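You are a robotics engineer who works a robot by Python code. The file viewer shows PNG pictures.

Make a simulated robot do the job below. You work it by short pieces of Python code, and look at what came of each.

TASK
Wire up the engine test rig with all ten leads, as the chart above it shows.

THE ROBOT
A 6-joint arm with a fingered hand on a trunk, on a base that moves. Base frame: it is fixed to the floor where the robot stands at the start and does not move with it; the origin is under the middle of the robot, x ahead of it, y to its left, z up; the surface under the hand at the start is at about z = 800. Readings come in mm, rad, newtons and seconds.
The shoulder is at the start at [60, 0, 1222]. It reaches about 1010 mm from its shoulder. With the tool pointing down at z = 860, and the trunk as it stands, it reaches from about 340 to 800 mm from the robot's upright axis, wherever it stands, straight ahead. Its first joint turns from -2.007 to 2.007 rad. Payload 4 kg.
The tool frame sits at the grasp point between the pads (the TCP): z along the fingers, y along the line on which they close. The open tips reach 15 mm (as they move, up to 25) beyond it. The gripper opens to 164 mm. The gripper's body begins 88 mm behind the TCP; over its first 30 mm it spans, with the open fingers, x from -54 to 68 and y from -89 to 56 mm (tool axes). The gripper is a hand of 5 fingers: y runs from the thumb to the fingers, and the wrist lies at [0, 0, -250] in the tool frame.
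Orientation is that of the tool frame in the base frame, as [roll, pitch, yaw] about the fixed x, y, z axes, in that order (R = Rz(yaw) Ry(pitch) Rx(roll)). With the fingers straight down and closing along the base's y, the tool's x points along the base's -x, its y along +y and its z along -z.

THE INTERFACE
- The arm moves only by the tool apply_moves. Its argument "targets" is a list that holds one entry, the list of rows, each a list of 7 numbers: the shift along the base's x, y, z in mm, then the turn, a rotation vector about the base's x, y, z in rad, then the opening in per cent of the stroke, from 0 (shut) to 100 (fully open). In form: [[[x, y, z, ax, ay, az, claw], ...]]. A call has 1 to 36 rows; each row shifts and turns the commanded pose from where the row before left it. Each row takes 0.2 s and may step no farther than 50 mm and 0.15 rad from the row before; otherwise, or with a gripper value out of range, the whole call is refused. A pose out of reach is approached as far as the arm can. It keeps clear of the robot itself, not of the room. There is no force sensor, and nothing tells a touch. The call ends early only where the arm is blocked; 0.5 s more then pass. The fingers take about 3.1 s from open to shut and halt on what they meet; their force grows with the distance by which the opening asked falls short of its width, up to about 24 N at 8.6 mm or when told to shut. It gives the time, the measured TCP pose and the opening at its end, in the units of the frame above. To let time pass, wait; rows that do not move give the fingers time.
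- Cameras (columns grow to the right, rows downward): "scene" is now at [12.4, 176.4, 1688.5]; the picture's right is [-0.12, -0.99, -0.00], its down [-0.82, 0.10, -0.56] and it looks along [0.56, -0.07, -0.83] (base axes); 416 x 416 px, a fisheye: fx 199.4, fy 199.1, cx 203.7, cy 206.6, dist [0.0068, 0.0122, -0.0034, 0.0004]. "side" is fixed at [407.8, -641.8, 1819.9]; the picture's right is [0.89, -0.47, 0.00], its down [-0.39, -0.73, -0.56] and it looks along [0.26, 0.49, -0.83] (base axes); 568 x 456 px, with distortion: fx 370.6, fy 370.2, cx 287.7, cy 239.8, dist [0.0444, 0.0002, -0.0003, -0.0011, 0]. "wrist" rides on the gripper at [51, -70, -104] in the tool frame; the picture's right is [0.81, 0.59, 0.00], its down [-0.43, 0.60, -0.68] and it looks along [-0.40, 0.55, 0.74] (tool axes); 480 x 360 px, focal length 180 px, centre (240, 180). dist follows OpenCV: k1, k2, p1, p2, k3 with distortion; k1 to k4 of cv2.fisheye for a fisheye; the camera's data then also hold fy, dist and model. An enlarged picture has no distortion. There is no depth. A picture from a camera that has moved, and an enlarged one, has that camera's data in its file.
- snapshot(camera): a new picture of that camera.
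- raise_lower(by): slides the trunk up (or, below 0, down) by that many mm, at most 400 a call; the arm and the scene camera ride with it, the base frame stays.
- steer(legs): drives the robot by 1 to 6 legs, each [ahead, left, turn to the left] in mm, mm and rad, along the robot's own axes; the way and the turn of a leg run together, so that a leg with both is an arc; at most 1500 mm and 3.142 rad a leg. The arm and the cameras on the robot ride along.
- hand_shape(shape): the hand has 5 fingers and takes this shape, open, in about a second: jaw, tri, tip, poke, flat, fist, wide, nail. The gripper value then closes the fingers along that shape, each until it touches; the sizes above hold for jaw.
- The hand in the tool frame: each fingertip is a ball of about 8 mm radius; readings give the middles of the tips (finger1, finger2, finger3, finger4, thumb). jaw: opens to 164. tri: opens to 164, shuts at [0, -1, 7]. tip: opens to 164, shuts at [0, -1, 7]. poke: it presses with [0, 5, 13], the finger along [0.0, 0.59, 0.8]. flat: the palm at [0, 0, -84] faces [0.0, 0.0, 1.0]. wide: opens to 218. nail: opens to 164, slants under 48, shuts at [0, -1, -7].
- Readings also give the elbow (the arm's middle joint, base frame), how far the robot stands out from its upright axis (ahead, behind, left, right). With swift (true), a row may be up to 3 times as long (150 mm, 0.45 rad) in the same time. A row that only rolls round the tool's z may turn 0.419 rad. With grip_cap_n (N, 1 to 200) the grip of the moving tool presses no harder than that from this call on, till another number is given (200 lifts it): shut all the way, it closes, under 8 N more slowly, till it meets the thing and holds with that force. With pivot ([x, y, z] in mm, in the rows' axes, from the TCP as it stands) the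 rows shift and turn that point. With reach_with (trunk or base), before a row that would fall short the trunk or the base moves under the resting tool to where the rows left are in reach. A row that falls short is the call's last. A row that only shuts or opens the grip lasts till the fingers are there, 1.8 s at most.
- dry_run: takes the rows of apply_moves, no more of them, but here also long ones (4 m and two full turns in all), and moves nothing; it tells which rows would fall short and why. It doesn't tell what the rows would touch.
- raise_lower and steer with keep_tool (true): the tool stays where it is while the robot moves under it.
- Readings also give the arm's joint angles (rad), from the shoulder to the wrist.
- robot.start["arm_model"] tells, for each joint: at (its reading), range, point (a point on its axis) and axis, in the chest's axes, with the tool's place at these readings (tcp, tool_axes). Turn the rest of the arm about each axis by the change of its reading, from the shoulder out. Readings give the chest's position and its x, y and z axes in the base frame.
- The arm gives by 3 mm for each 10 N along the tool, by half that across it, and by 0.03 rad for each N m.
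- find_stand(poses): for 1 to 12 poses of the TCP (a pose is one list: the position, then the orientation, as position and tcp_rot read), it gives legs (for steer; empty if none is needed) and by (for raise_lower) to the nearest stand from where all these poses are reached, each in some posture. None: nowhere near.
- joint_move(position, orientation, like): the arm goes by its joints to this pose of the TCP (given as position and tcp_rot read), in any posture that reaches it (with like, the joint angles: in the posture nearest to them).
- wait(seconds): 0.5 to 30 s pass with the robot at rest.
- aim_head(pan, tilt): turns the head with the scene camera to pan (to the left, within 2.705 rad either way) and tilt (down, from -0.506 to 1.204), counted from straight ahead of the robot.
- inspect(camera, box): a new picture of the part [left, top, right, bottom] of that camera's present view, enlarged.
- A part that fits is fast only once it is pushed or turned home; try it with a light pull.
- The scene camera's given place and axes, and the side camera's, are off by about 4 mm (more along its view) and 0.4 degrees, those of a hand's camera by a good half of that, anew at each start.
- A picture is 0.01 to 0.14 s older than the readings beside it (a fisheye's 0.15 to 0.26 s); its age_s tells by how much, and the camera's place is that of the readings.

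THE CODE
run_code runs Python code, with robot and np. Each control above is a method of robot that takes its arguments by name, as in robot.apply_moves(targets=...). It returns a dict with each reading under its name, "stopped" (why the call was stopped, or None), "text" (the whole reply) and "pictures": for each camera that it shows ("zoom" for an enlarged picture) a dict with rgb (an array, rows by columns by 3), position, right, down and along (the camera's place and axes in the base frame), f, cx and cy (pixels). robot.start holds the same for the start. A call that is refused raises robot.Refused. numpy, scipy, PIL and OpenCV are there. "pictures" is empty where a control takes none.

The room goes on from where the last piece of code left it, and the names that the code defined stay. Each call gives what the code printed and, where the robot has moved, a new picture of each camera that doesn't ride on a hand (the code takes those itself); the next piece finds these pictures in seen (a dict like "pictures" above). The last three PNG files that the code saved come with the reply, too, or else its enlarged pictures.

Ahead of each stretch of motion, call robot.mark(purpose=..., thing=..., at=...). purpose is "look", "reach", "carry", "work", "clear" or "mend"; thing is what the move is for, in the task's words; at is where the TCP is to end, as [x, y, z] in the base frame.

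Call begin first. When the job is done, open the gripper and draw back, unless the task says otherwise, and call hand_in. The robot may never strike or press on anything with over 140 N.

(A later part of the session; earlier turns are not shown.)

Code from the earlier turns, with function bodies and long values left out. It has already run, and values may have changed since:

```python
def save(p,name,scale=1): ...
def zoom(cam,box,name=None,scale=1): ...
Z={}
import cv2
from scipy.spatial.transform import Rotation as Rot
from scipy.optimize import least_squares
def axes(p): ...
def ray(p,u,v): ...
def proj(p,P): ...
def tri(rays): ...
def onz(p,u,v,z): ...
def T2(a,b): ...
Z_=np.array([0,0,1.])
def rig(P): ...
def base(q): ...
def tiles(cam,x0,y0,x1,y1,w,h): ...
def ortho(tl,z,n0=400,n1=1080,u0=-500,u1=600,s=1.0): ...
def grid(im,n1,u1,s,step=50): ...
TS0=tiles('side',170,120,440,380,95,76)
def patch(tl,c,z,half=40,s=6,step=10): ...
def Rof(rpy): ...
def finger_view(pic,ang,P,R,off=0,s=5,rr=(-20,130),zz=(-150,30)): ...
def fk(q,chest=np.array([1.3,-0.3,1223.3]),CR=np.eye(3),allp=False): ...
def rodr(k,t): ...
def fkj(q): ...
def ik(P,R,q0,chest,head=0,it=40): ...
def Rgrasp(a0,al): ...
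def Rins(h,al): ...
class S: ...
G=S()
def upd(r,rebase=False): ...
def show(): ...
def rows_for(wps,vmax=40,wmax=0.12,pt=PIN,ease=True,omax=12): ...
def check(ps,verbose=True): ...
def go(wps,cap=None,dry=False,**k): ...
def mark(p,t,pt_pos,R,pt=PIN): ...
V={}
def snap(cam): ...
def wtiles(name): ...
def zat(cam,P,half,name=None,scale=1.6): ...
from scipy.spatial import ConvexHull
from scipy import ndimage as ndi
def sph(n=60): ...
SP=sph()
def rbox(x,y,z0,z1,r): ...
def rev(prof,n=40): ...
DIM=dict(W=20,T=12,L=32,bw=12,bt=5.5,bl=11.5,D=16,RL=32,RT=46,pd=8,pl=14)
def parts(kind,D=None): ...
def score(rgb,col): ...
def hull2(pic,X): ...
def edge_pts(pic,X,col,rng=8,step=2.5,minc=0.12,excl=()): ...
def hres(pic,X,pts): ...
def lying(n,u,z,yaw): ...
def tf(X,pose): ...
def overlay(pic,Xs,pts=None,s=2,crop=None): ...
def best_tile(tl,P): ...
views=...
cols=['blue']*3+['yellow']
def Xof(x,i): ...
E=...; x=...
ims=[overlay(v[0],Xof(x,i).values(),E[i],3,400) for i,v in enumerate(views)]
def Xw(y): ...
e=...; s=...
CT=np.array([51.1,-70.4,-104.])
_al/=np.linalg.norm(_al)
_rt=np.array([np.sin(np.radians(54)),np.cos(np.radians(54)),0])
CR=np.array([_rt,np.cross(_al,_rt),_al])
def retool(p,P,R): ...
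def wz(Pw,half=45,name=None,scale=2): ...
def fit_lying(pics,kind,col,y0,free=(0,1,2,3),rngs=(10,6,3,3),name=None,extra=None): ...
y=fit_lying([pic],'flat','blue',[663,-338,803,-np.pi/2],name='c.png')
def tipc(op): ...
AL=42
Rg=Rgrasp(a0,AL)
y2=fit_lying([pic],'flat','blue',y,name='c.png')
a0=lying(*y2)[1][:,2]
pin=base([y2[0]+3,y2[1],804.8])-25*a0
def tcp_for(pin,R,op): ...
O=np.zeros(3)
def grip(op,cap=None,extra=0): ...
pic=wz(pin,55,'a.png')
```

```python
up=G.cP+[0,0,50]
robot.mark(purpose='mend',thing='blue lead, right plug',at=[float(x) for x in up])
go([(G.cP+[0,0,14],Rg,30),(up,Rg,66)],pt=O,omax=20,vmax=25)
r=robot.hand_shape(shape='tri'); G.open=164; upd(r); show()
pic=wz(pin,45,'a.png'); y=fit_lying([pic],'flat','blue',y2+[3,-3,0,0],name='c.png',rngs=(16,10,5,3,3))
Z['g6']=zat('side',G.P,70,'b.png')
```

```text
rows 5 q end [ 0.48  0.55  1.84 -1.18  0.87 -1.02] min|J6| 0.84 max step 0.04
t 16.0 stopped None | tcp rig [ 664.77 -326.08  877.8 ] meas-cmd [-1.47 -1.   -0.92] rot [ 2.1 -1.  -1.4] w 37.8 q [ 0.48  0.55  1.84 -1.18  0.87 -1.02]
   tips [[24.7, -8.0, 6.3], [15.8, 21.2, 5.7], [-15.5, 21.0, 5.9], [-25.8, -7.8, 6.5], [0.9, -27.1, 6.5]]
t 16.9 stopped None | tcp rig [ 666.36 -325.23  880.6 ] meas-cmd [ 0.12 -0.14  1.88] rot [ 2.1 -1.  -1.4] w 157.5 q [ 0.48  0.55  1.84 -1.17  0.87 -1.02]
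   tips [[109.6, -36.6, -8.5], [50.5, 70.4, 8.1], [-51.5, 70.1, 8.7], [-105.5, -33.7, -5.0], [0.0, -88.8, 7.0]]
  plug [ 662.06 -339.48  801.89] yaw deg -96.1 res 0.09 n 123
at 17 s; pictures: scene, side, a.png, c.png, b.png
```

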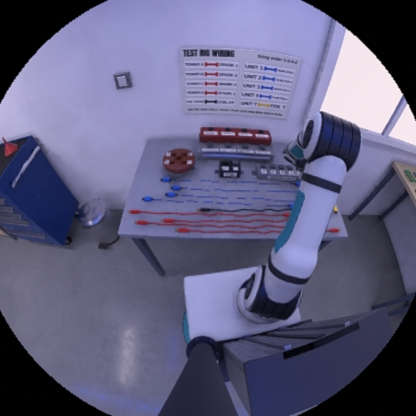

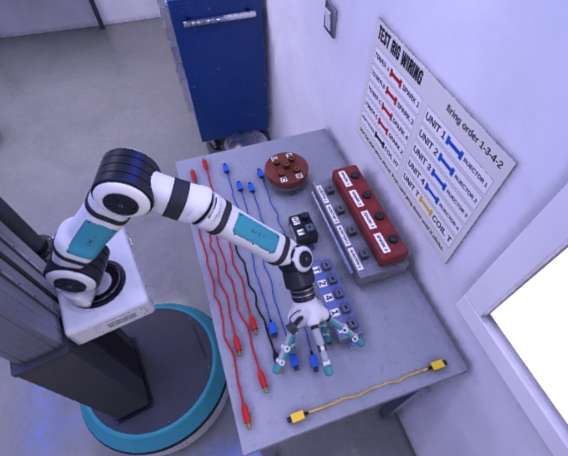

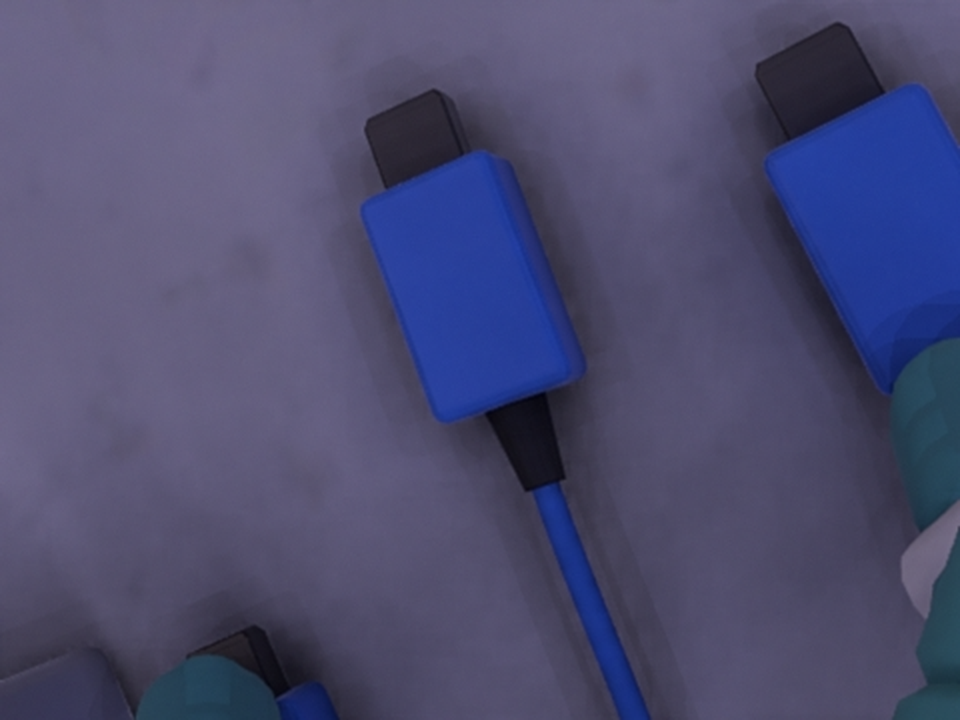

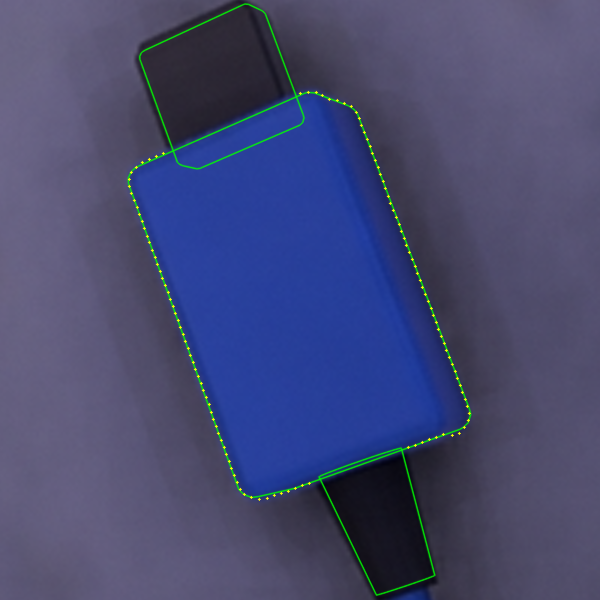

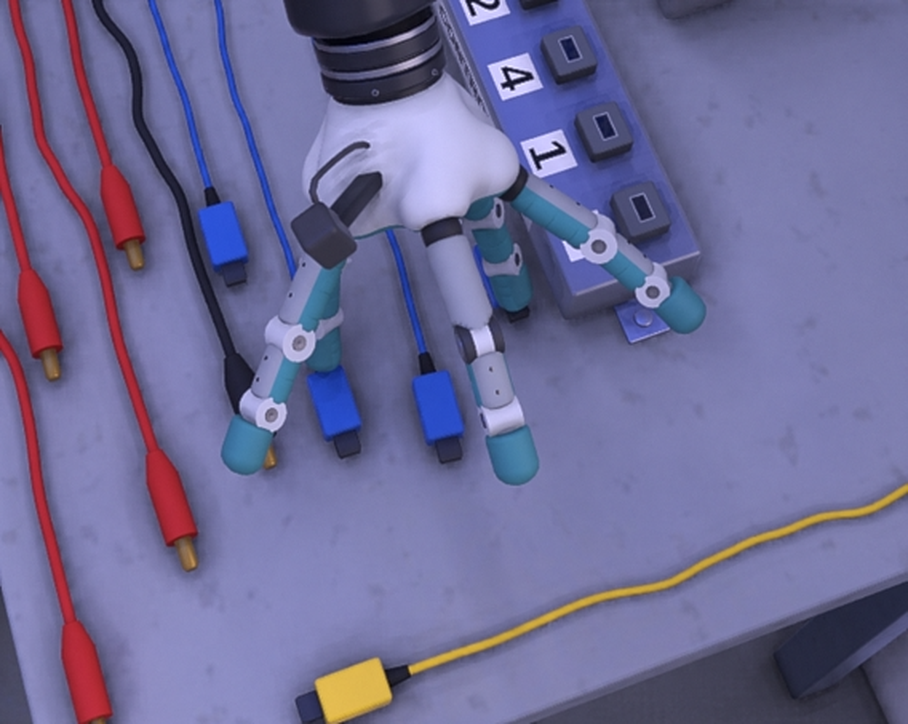

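```python
a0=lying(*y)[1][:,2]; ah=lying(0,0,0,np.radians(-93))[1][:,2]; AL=44; Rg=Rgrasp(ah,AL)
pin=base([y[0],y[1],804.3])-24*a0
mark('reach','blue lead, right plug',pin,Rg)
go([(tcp_for(pin+[0,0,16],Rg,58),Rg,58),(tcp_for(pin,Rg,58),Rg,58)],pt=O,omax=9.5,vmax=10)
pic=wz(pin,45); y2=fit_lying([pic],'flat','blue',y,name='c.png')
go([(tcp_for(pin,Rg,52),Rg,52),(tcp_for(pin,Rg,49),Rg,44)],pt=O,omax=9,ease=False)
pic=wz(pin,55,'a.png'); Z['g6']=zat('side',pin,40,'b.png')
```

```text
rows 15 q end [ 0.5   0.65  1.8  -1.18  0.84 -0.96] min|J6| 0.84 max step 0.02
t 20.5 stopped None | tcp rig [ 663.05 -330.    831.5 ] meas-cmd [-0.75  1.35  0.81] rot [ 2.3 -0.1 -0.6] w 57.9 q [ 0.5   0.64  1.81 -1.18  0.84 -0.96]
   tips [[113.0, -37.5, -11.0], [20.5, 26.5, 6.4], [-20.7, 27.5, 5.7], [-112.2, -35.9, -11.0], [0.2, -37.0, 6.4]]
  plug [ 661.86 -339.61  802.52] yaw deg -95.8 res 0.2 n 142
  rows 2 q end [ 0.49  0.65  1.81 -1.19  0.84 -0.95] min|J6| 0.84 max step 0.01
t 21.8 stopped None | tcp rig [ 663.86 -328.05  830.3 ] meas-cmd [-0.07  0.78  2.22] rot [ 2.3 -0.1  0.4] w 41.4 q [ 0.49  0.64  1.81 -1.18  0.84 -0.95]
   tips [[109.0, -34.7, -6.1], [19.3, 22.5, 7.2], [-18.8, 23.6, 6.9], [-112.0, -36.3, -10.4], [0.1, -30.2, 5.5]]
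at 22 s; pictures: scene, side, c.png, a.png, b.png
```

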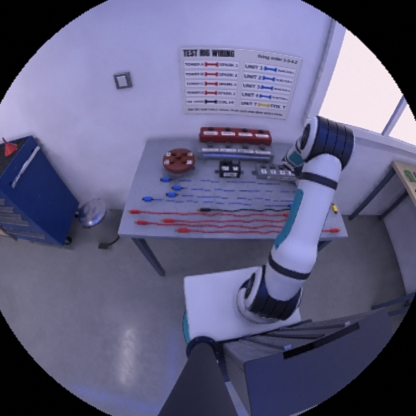

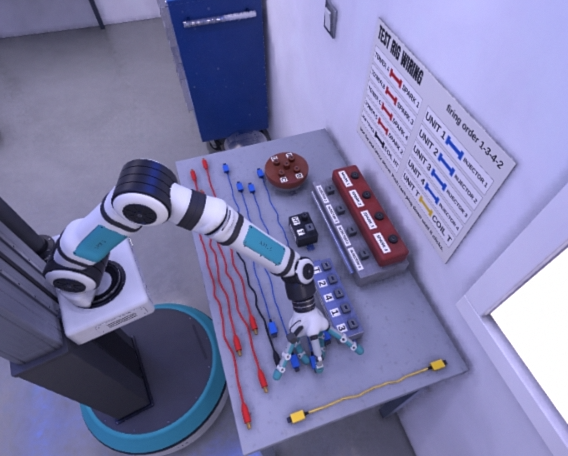

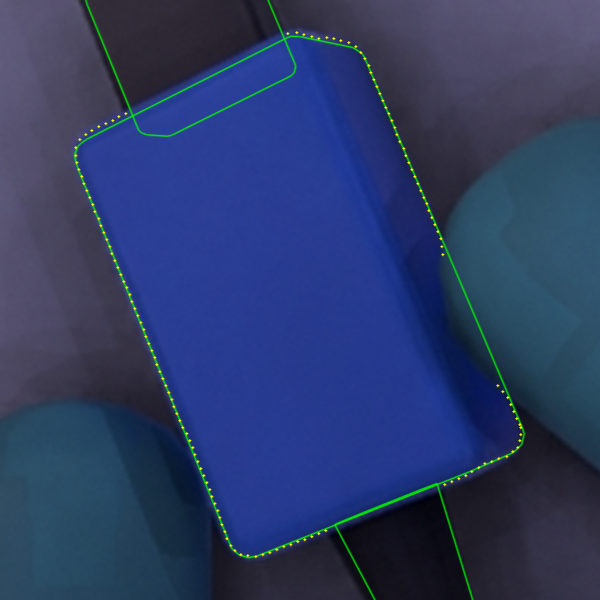

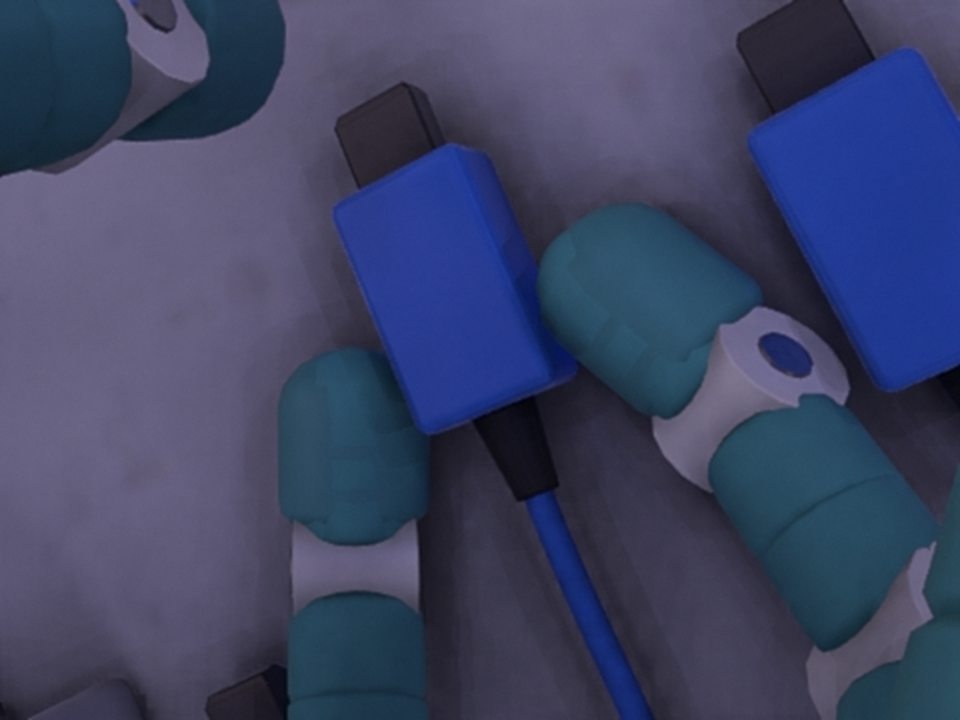

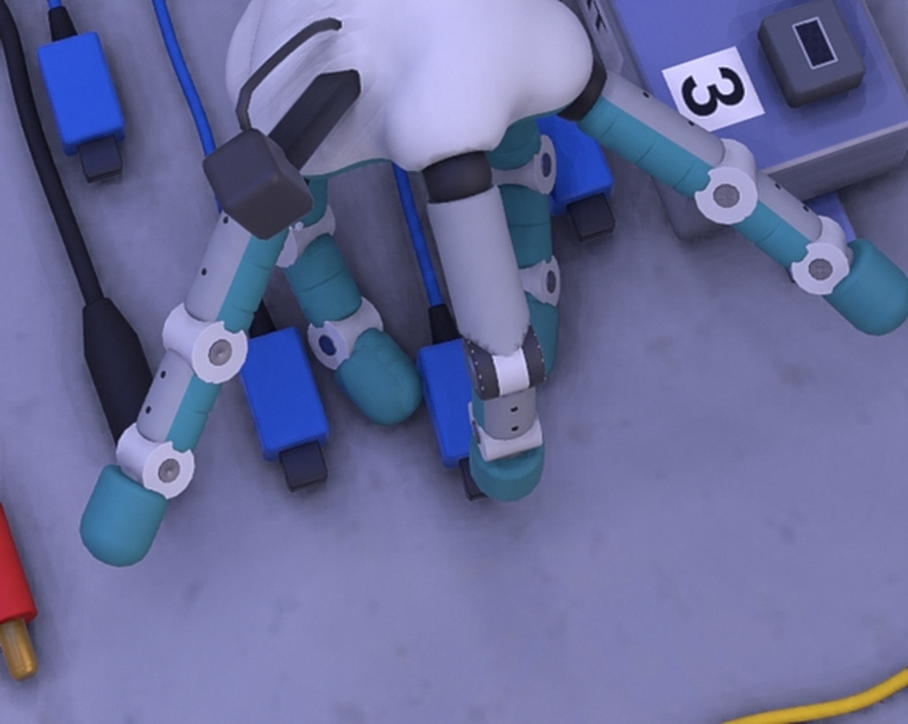

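```python
grip(38)
pic=wz(pin,55,'a.png'); Z['g6']=zat('side',pin,40,'b.png')
def fit_held(pics,kind,col,pose0,rngs=(12,8,4,3,3),name=None,prior=None,tipcol=None,free=(0,1,2,3,4,5)):
    PT=parts(kind); x=np.zeros(6); fr=list(free)
    def ps(w):
        x2=x.copy(); x2[fr]=w
        return pose0[0]+pose0[1]@x2[:3], pose0[1]@Rot.from_rotvec(x2[3:]).as_matrix()
    for rg in rngs:
        M={k:tf(v,ps(x[fr])) for k,v in PT.items()}
        E=[edge_pts(p,M['body'],col,rng=rg,excl=[M[k] for k in M if k!='body']) for p in pics]
        E2=[edge_pts(p,M['tip'],tipcol,rng=min(rg,6),excl=[M['body']],step=1.5,minc=.06) if tipcol else np.zeros((0,2)) for p in pics]
        def res(w):
            o=[hres(p,tf(PT['body'],ps(w)),e) for p,e in zip(pics,E)]+[hres(p,tf(PT['tip'],ps(w)),e) for p,e in zip(pics,E2) if len(e)]
            if prior: o.append(prior(ps(w)))
            return np.concatenate(o)
        s=least_squares(res,x[fr],loss='cauchy',f_scale=.6,x_scale=np.array([1,1,1,.03,.03,.03])[fr]); x[fr]=s.x
    pose=ps(x[fr])
    if name: save(np.hstack([overlay(p,[tf(v,pose) for v in PT.values()],np.vstack([e,e2]),2.5,700) for p,e,e2 in zip(pics,E,E2)]),name)
    G.fitres=(np.median(abs(s.fun)).round(2),len(s.fun)); return pose
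def intool(pose): return G.R.T@(pose[0]-G.cP),G.R.T@pose[1]
def inworld(pt): return G.cP+G.R@pt[0],G.R@pt[1]
def descr(pose):
    t=intool(pose); a=t[1][:,2]
    print('  face in tool',t[0],'axis',a,'alpha',np.degrees(np.arctan2(-a[1],a[2])).round(1),'x axis',t[1][:,0],'| rig',rig(pose[0]),'axis',rig(pose[1][:,2]),G.fitres)
pose=fit_held([pic],'flat','blue',lying(*y2),name='c.png',tipcol='dark'); descr(pose)
```

```text
t 22.7 stopped None | tcp rig [ 664.1 -327.   828.1] meas-cmd [0.17 1.83 0.02] rot [ 3.1 -2.2 -0.6] w 38.3 q [ 0.49  0.65  1.81 -1.18  0.84 -0.95]
   tips [[107.6, -35.0, -5.4], [16.2, 18.7, 5.4], [-17.2, 19.5, 6.3], [-110.5, -36.1, -7.4], [0.7, -22.5, 4.7]]
  face in tool [ 4.47 -3.41 17.54] axis [ 0.04 -0.73  0.68] alpha 47.3 x axis [-0.95 -0.25 -0.21] | rig [ 658.7  -343.52  818.29] axis [-0.1  -0.99  0.05] (np.float64(0.13), 122)
at 23 s; pictures: scene, side, a.png, b.png, c.png
```

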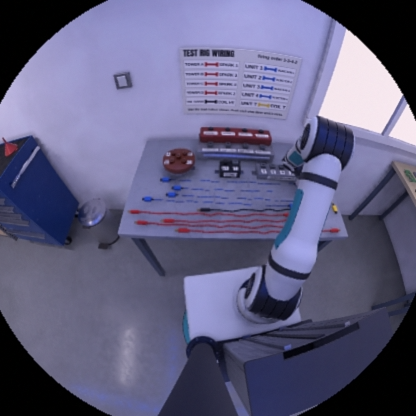

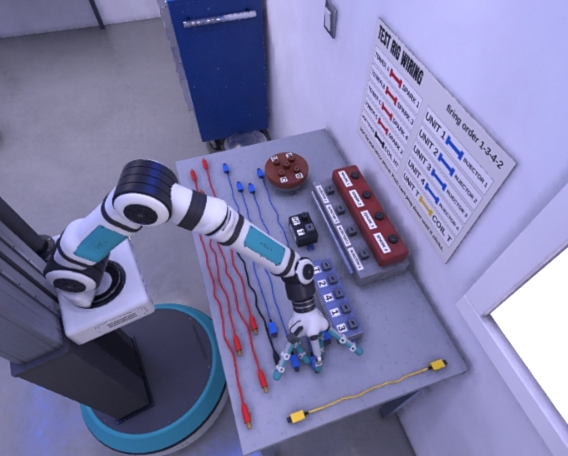

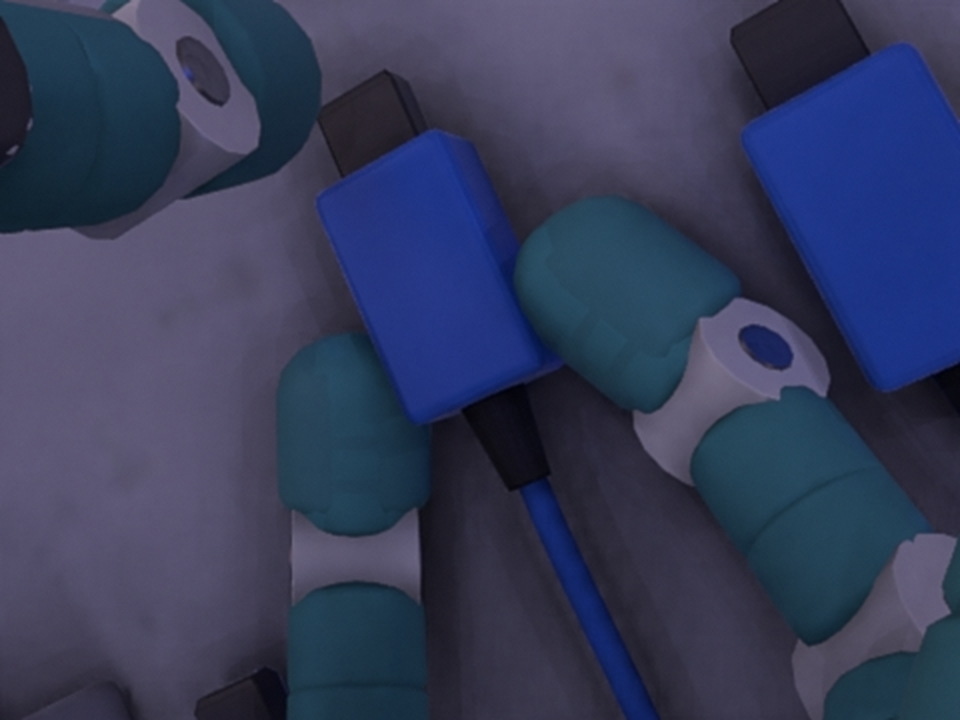

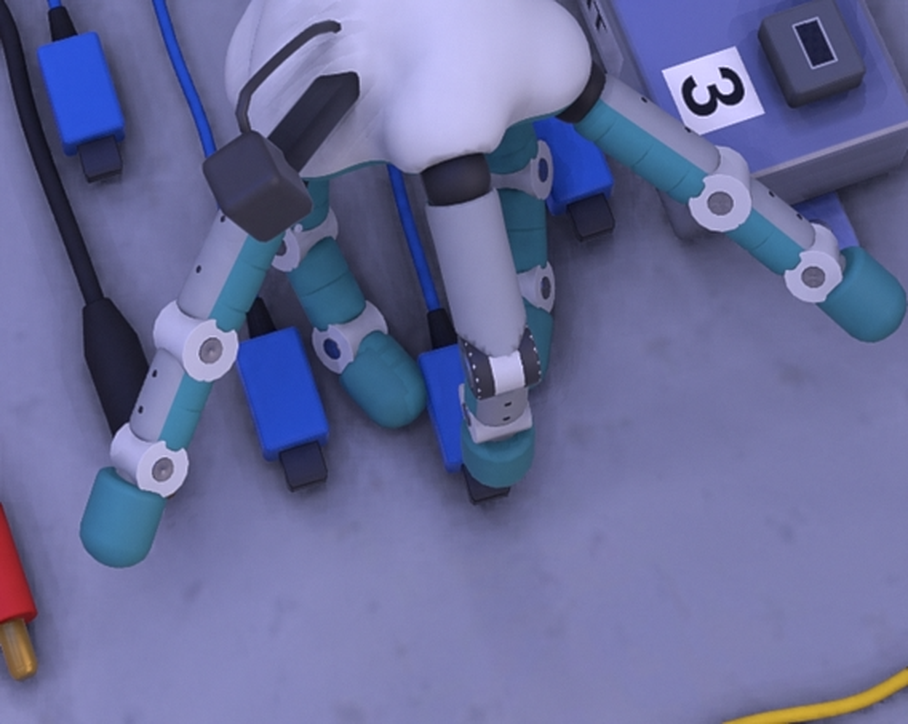

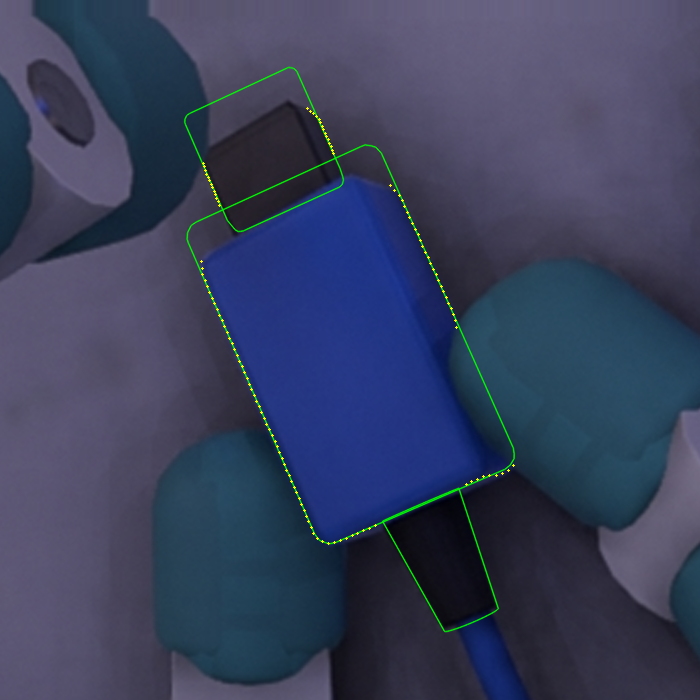

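```python
from scipy.optimize import minimize
def cmask(rgb,col):
    a=cv2.GaussianBlur(rgb.astype(np.float32),(0,0),1.0)+1; r,g,b=a[...,0],a[...,1],a[...,2]
    if col=='blue': return (b>2.1*r)&(b>1.75*g)
    if col=='red': return (r>2.0*g)&(r>1.35*b)
    if col=='yellow': return (r>1.4*b)&(g>1.2*b)
    if col=='dark': return (r+g+b<135)&(g<1.3*r)&(r<1.4*g)&(b<2*r)
    if col=='teal': return (g>1.3*r)&(b<1.6*g)
    if col=='gold': return (r>1.25*b)&(r<1.75*g)&(g>0.95*b)
def coarse(pics,kind,col,mk,x0,steps):
    B=parts(kind)['body']; B=B[ConvexHull(B).vertices][::2]; Ws=[]
    for p in pics:
        m=cmask(p['rgb'],col); t=cmask(p['rgb'],'teal'); Wt=np.where(m,1.,np.where(t,0,-1.)).astype(np.float32); Ws.append(cv2.resize(Wt,None,fx=.5,fy=.5,interpolation=cv2.INTER_AREA))
    def f(x):
        s=0
        for p,Wt in zip(pics,Ws):
            uv=proj(p,tf(B,mk(x)))/2-.5; h=cv2.convexHull(np.round(uv*16).astype(np.int32)); im=np.zeros(Wt.shape,np.uint8); cv2.fillConvexPoly(im,h,255,cv2.LINE_AA,4); s-=(im*Wt).sum()/255
        return s+0.5*np.sum(((x-x0)/steps)**2)
    x0=np.array(x0,float); steps=np.array(steps,float); x=x0
    for sc in (1,.4):
        x=minimize(f,x,method='Nelder-Mead',options=dict(initial_simplex=np.vstack([x,x+np.diag(steps*sc)]),maxfev=220,xatol=.02,fatol=.5)).x
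    return x
def held_pose(x):
    """x: face centre x,y,z in the tool, alpha, side lean, roll (deg)"""
    Rt=Rot.from_rotvec([np.radians(x[3]),0,0]).as_matrix()@Rot.from_rotvec([0,np.radians(x[4]),0]).as_matrix()@Rot.from_rotvec([0,0,np.radians(x[5])]).as_matrix()
    return inworld((np.array(x[:3],float),Rt))
def measure_held(kind,col,x0=None,al=None,d=24,name='c.png',pics=None,show_raw=None):
    mid=(G.tips[1]+G.tips[2])/2
    if x0 is None: x0=np.r_[mid+d*np.array([0,-np.sin(np.radians(al)),np.cos(np.radians(al))]),al,0,0]
    x0=np.array(x0,float)
    if pics is None: pics=[wz(tf(np.array([0,0,-10.]),held_pose(x0)),42,show_raw)]
    xc=coarse(pics,kind,col,lambda w:held_pose([x0[0],w[0],w[1],w[2],w[3],x0[5]]),[x0[1],x0[2],x0[3],x0[4]],[4,4,8,4])
    x1=[x0[0],xc[0],xc[1],xc[2],xc[3],x0[5]]
    def prior(pose):
        t=intool(pose); a=t[1][:,2]; s=(mid-t[0])@a; c=t[0]+s*a
        return np.array([(c[0]-mid[0])*1.0]*6+[t[1][:,0]@np.cross([1,0,0],a)*(3 if kind=='flat' else 30)]*3)
    pose=fit_held(pics,kind,col,held_pose(x1),rngs=(7,4,3,3),name=name,prior=prior,tipcol='dark' if kind=='flat' else 'gold')
    t=intool(pose); a=t[1][:,2]; s=(mid-t[0])@a; off=mid-t[0]-s*a
    e=Rot.from_matrix(t[1]).as_euler('XYZ',degrees=True); G.hx=np.r_[t[0],e]; G.held=t
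    print('  held: face',t[0],'alpha,lean,roll',e,'| pinch behind face',round(-s,1),'off axis',off@t[1],G.fitres)
    return pose
pose=measure_held('flat','blue',al=44,pics=[pic],name='a.png')
PINC=np.array([0,19,6.])
p0=G.cP+G.cR@PINC
R1=Rgrasp(ah,62)
mark('carry','blue lead, right plug',p0+[0,0,40],R1,PINC)
go([(p0+[0,0,12],Rg,38),(p0+[0,0,40],R1,38)],pt=PINC,vmax=14)
pose=measure_held('flat','blue',x0=G.hx); Z['g6']=zat('side',pose[0],50,'b.png')
```

```text
held: face [ 0.43  4.35 25.98] alpha,lean,roll [47.32  2.15  2.87] | pinch behind face 24.5 off axis [-0.25 -4.79 -0.  ] (np.float64(0.33), 192)
  rows 5 q end [ 0.61  0.55  1.72 -0.66  0.78 -1.52] min|J6| 0.78 max step 0.2
t 24.1 stopped None | tcp rig [ 662.29 -334.87  864.1 ] meas-cmd [-1.37 -0.98 -0.36] rot [ 1.9 -3.1  1.4] w 40.2 q [ 0.61  0.55  1.72 -0.66  0.78 -1.52]
   tips [[110.4, -35.8, -8.7], [17.1, 21.5, 6.0], [-15.4, 22.2, 7.0], [-113.3, -37.1, -11.3], [0.5, -27.2, 6.0]]
  held: face [ 0.83  4.48 24.3 ] alpha,lean,roll [51.11  1.89  4.73] | pinch behind face 24.7 off axis [ 0.59 -3.01 -0.  ] (np.float64(0.33), 231)
at 25 s; pictures: scene, side, a.png, c.png, b.png
```

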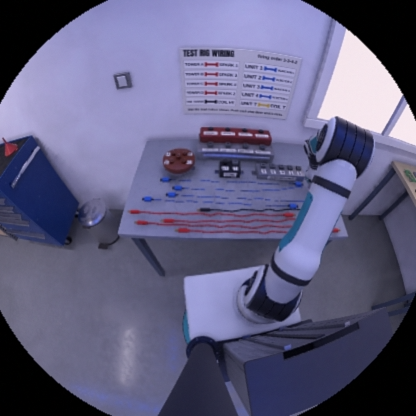

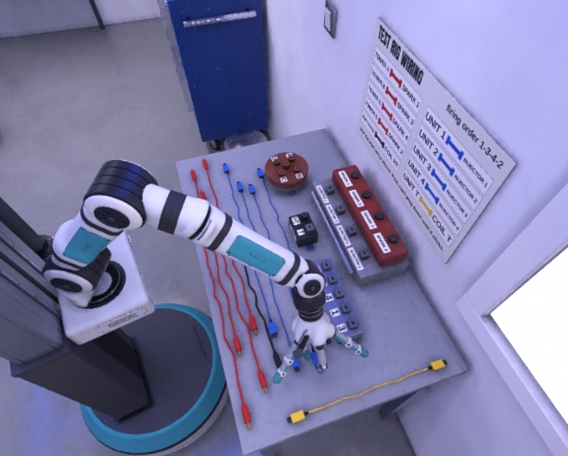

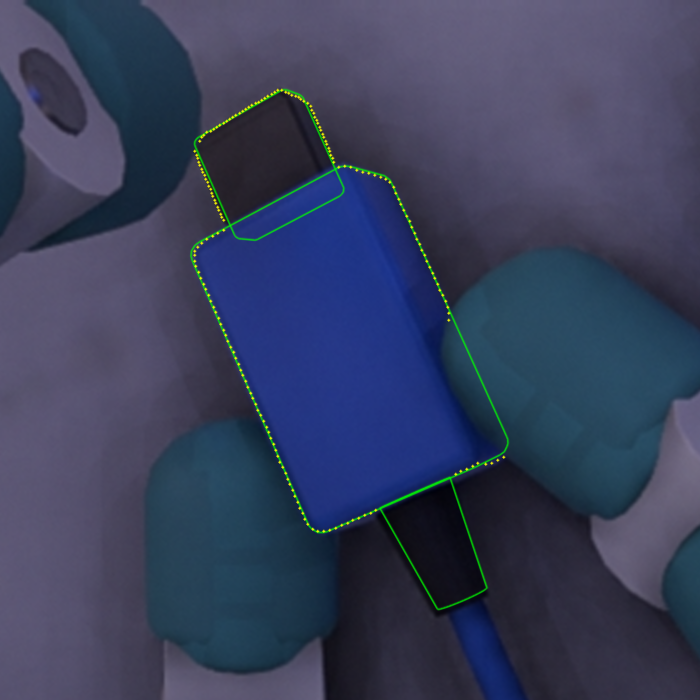

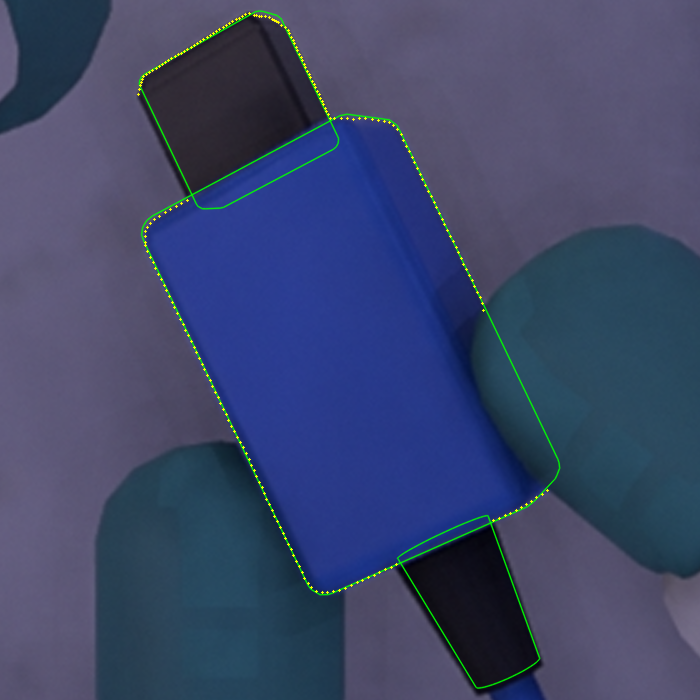

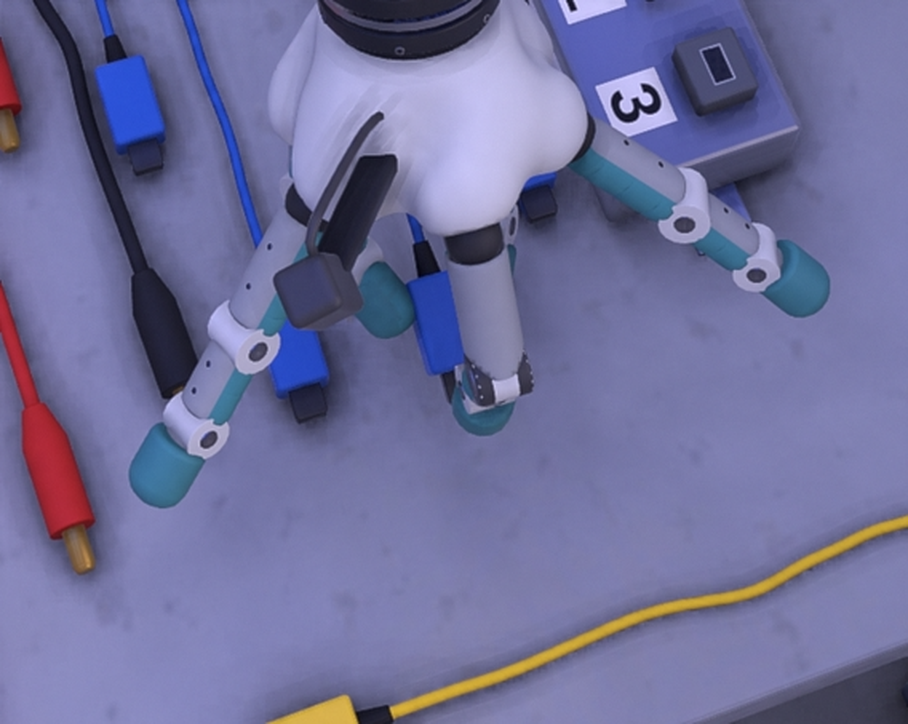

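```python
def parts(kind,D=None):
    D=D or DIM
    if kind=='flat': return dict(body=rbox(D['W'],D['T'],-D['L'],0,D.get('r',1.5)),tip=rbox(D['bw'],D['bt'],-2,D['bl'],D.get('br',0.8)),boot=rev([(4.1,-D['L']),(2.8,-D['L']-12)]))
    p=D['pd']/2
    return dict(body=rev([(D['D']/2,0),(D['D']/2,-D['RL']),(D.get('nr',4.2),-D['RT'])]),tip=rev([(p,0),(p,D['pl']-2.5),(p-.7,D['pl']-.9),(p-2,D['pl'])]))
pA=wz(base([613,-305,802]),30); pB=retool(Z['g4'],V['v2']['cP'],V['v2']['R']); pC=retool(best_tile(V['v1']['tiles'],base([586,-195,802])),V['v1']['cP'],V['v1']['R']); pD=wz(base([575,-434,802]),40)
pE=zat('side',base([613,-305,802]),38)
vs=[(pA,'blue',[612,-321,802.3,-1.62]),(pB,'blue',[664.3,-339.7,802.8,-1.585]),(pC,'blue',[588,-214,802.5,-1.6]),(pE,'blue',[612,-319,802.3,-1.6])]
vs=[(p,c,fit_lying([p],'flat',c,y0,free=(0,1,3),rngs=(14,8,4))) for p,c,y0 in vs]
keys=['W','T','L','r','bw','bt','bl','br']
x=np.r_[20,15,33,1.5,12.5,6,11.5,.8,np.concatenate([v[2] for v in vs])]
def Xof(x,i):
    D=dict(DIM,**dict(zip(keys,x[:8]))); return {k:tf(X,lying(*x[8+4*i:12+4*i])) for k,X in parts('flat',D).items()}
for rg in (5,3,3):
    E=[edge_pts(v[0],Xof(x,i)['body'],v[1],rng=rg,excl=[Xof(x,i)['tip'],Xof(x,i)['boot']]) for i,v in enumerate(vs)]
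    E2=[edge_pts(v[0],Xof(x,i)['tip'],'dark',rng=rg,excl=[Xof(x,i)['body']],step=1.5,minc=.06) for i,v in enumerate(vs)]
    def res(x):
        o=[]
        for i,v in enumerate(vs):
            M=Xof(x,i); o+=[hres(v[0],M['body'],E[i]),hres(v[0],M['tip'],E2[i]),np.full(4,(x[10+4*i]-802.3)*.3)]
        return np.concatenate(o)
    s=least_squares(res,x,loss='cauchy',f_scale=.4,x_scale='jac'); x=s.x
print(dict(zip(keys,x[:8].round(2))),x[8:].reshape(-1,4),np.median(abs(s.fun)))
save(np.hstack([overlay(v[0],Xof(x,i).values(),np.vstack([E[i],E2[i]]),[1.6,2.5,2,3][i],450) for i,v in enumerate(vs)]),'a.png')
```

```text
plug [ 613.11 -320.9   802.3 ] yaw deg -92.4 res 0.54 n 208
  plug [ 664.4  -339.69  802.8 ] yaw deg -90.8 res 0.09 n 86
  plug [ 587.22 -214.95  802.5 ] yaw deg -92.2 res 0.24 n 66
  plug [ 611.85 -320.8   802.3 ] yaw deg -92.3 res 0.4 n 39
{'W': np.float64(20.18), 'T': np.float64(14.61), 'L': np.float64(33.54), 'r': np.float64(1.95), 'bw': np.float64(12.23), 'bt': np.float64(9.05), 'bl': np.float64(10.9), 'br': np.float64(1.39)} [[ 613.29 -322.15  805.16   -1.61]
 [ 664.24 -339.86  803.51   -1.58]
 [ 587.64 -214.83  802.08   -1.6 ]
 [ 612.1  -320.83  802.12   -1.59]] 0.11510162852855998
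at 25 s; pictures: a.png
```

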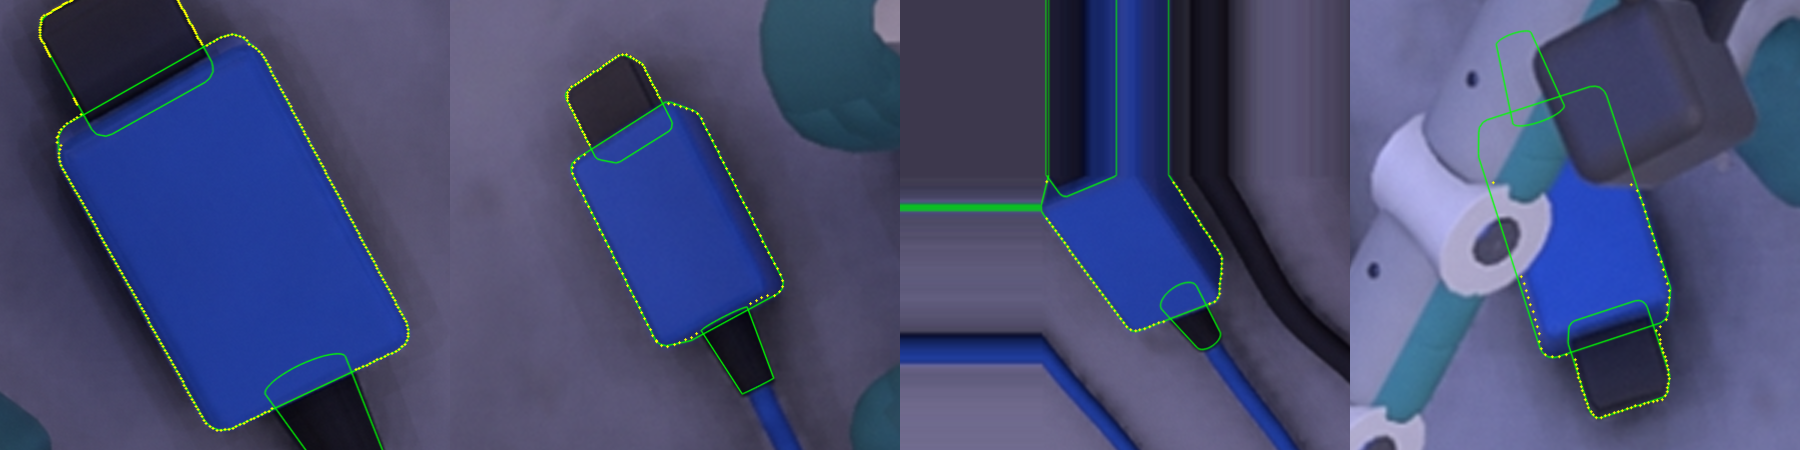

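```python
DIM.update(W=20,T=14.5,L=33.5,r=2,bw=12.1,bt=7.5,bl=11.1,br=1.2)
pose=measure_held('flat','blue',x0=G.hx)
p1=G.cP+G.cR@PINC; R2=Rgrasp(ah,70)
go([(p1+[0,0,3],R2,28)],pt=PINC)
pose=measure_held('flat','blue',al=G.hx[3],show_raw='a.png'); Z['g6']=zat('side',pose[0],40,'b.png')
```

```text
held: face [-0.65  4.55 25.53] alpha,lean,roll [49.81  0.21 -2.92] | pinch behind face 25.5 off axis [ 1.76 -3.29 -0.  ] (np.float64(0.21), 254)
  rows 2 q end [ 0.66  0.56  1.66 -0.44  0.82 -1.74] min|J6| 0.8 max step 0.11
t 25.8 stopped None | tcp rig [ 662.36 -335.97  865.4 ] meas-cmd [-1.21 -0.24  0.02] rot [-6.5  0.3  1.4] w 28.6 q [ 0.66  0.56  1.66 -0.44  0.81 -1.74]
   tips [[101.4, -33.4, -1.3], [15.0, 8.3, 3.4], [-16.7, 8.9, 2.6], [-101.0, -33.2, -1.3], [-0.3, -7.0, -2.5]]
  held: face [ -0.43 -10.26  19.68] alpha,lean,roll [56.46  0.27 -0.57] | pinch behind face 24.9 off axis [-0.26 -3.49  0.  ] (np.float64(0.11), 196)
at 27 s; pictures: scene, side, a.png, c.png, b.png
```

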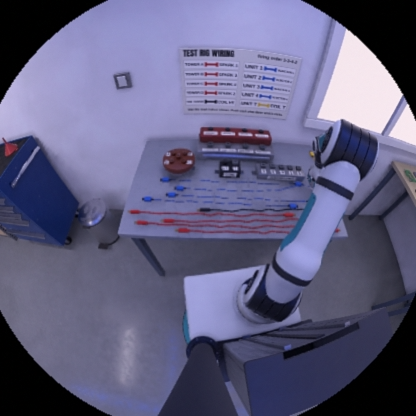

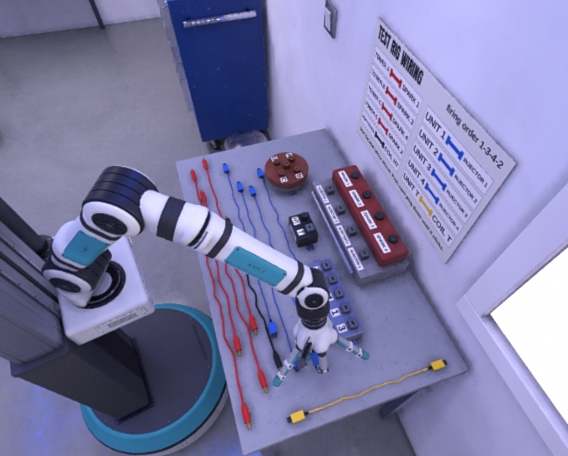

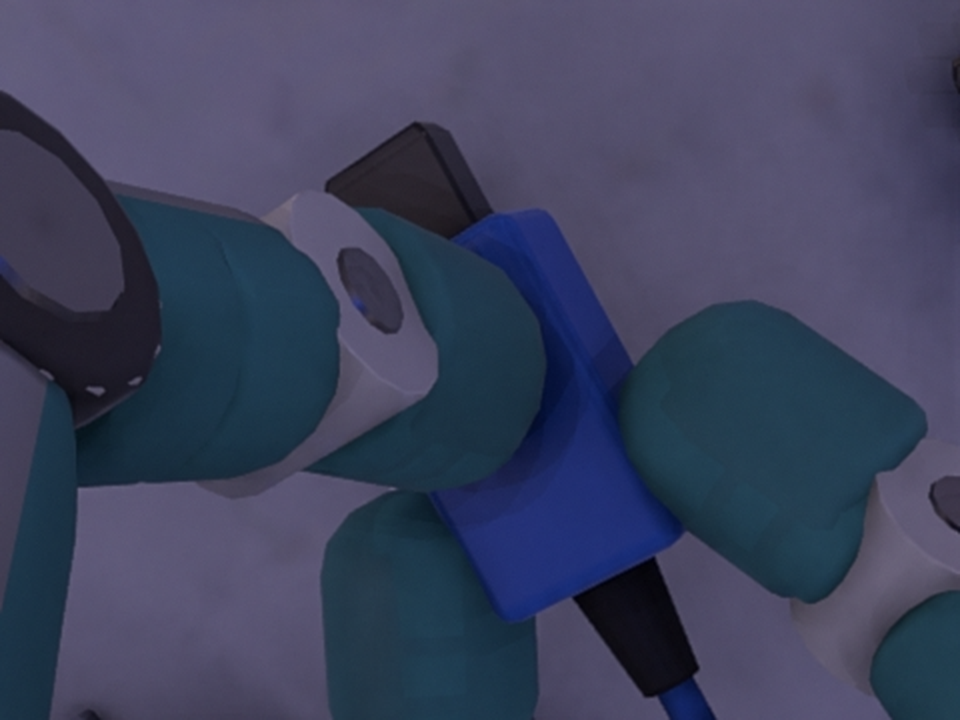

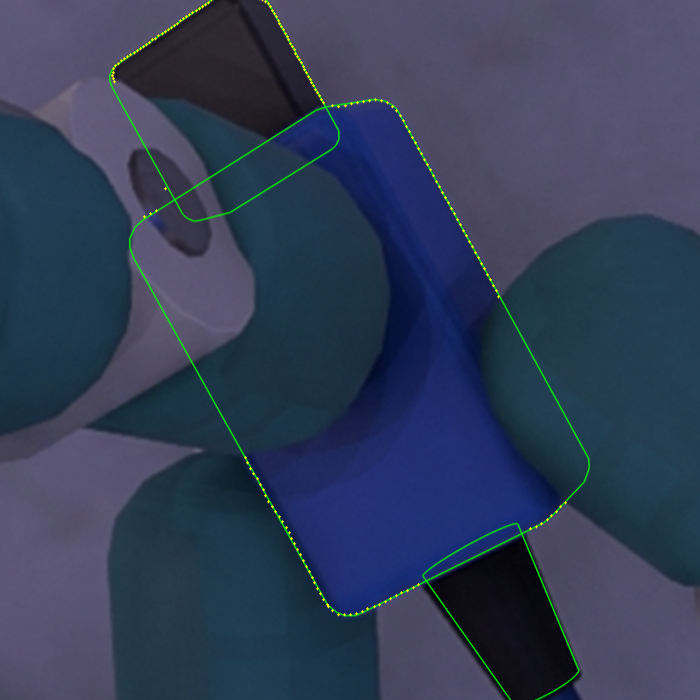

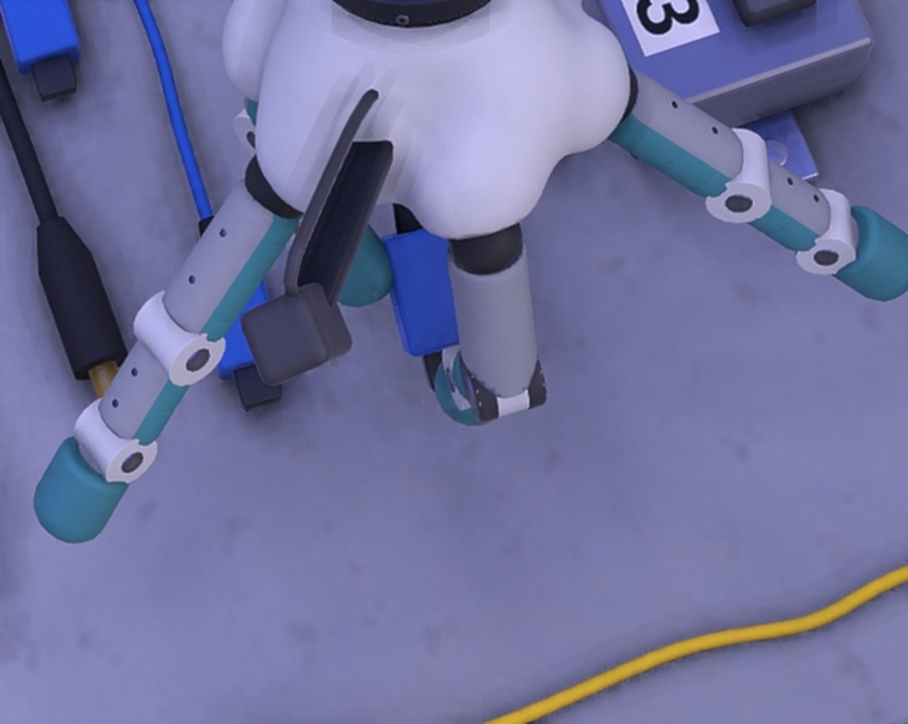

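```python
go([(p1+[0,0,8],Rgrasp(ah,76),21)],pt=PINC)
pose=measure_held('flat','blue',al=G.hx[3]-8,show_raw='a.png'); Z['g6']=zat('side',pose[0],40,'b.png')
```

```text
rows 1 q end [ 0.7   0.58  1.6  -0.28  0.87 -1.9 ] min|J6| 0.87 max step 0.16
t 28.0 stopped None | tcp rig [ 663.22 -337.56  868.3 ] meas-cmd [-0.29 -0.65 -0.36] rot [-4.2  1.2  2.4] w 25.8 q [ 0.7   0.57  1.61 -0.29  0.87 -1.89]
   tips [[107.1, -34.9, -6.3], [14.4, 8.3, 4.3], [-14.4, 9.0, 4.3], [-109.0, -35.0, -7.6], [0.1, -6.1, -2.0]]
  held: face [-1.4  -3.75 28.25] alpha,lean,roll [30.83 -3.35 13.36] | pinch behind face 27.0 off axis [-0.55 -1.54  0.  ] (np.float64(0.5), 100)
at 29 s; pictures: scene, side, a.png, c.png, b.png
```

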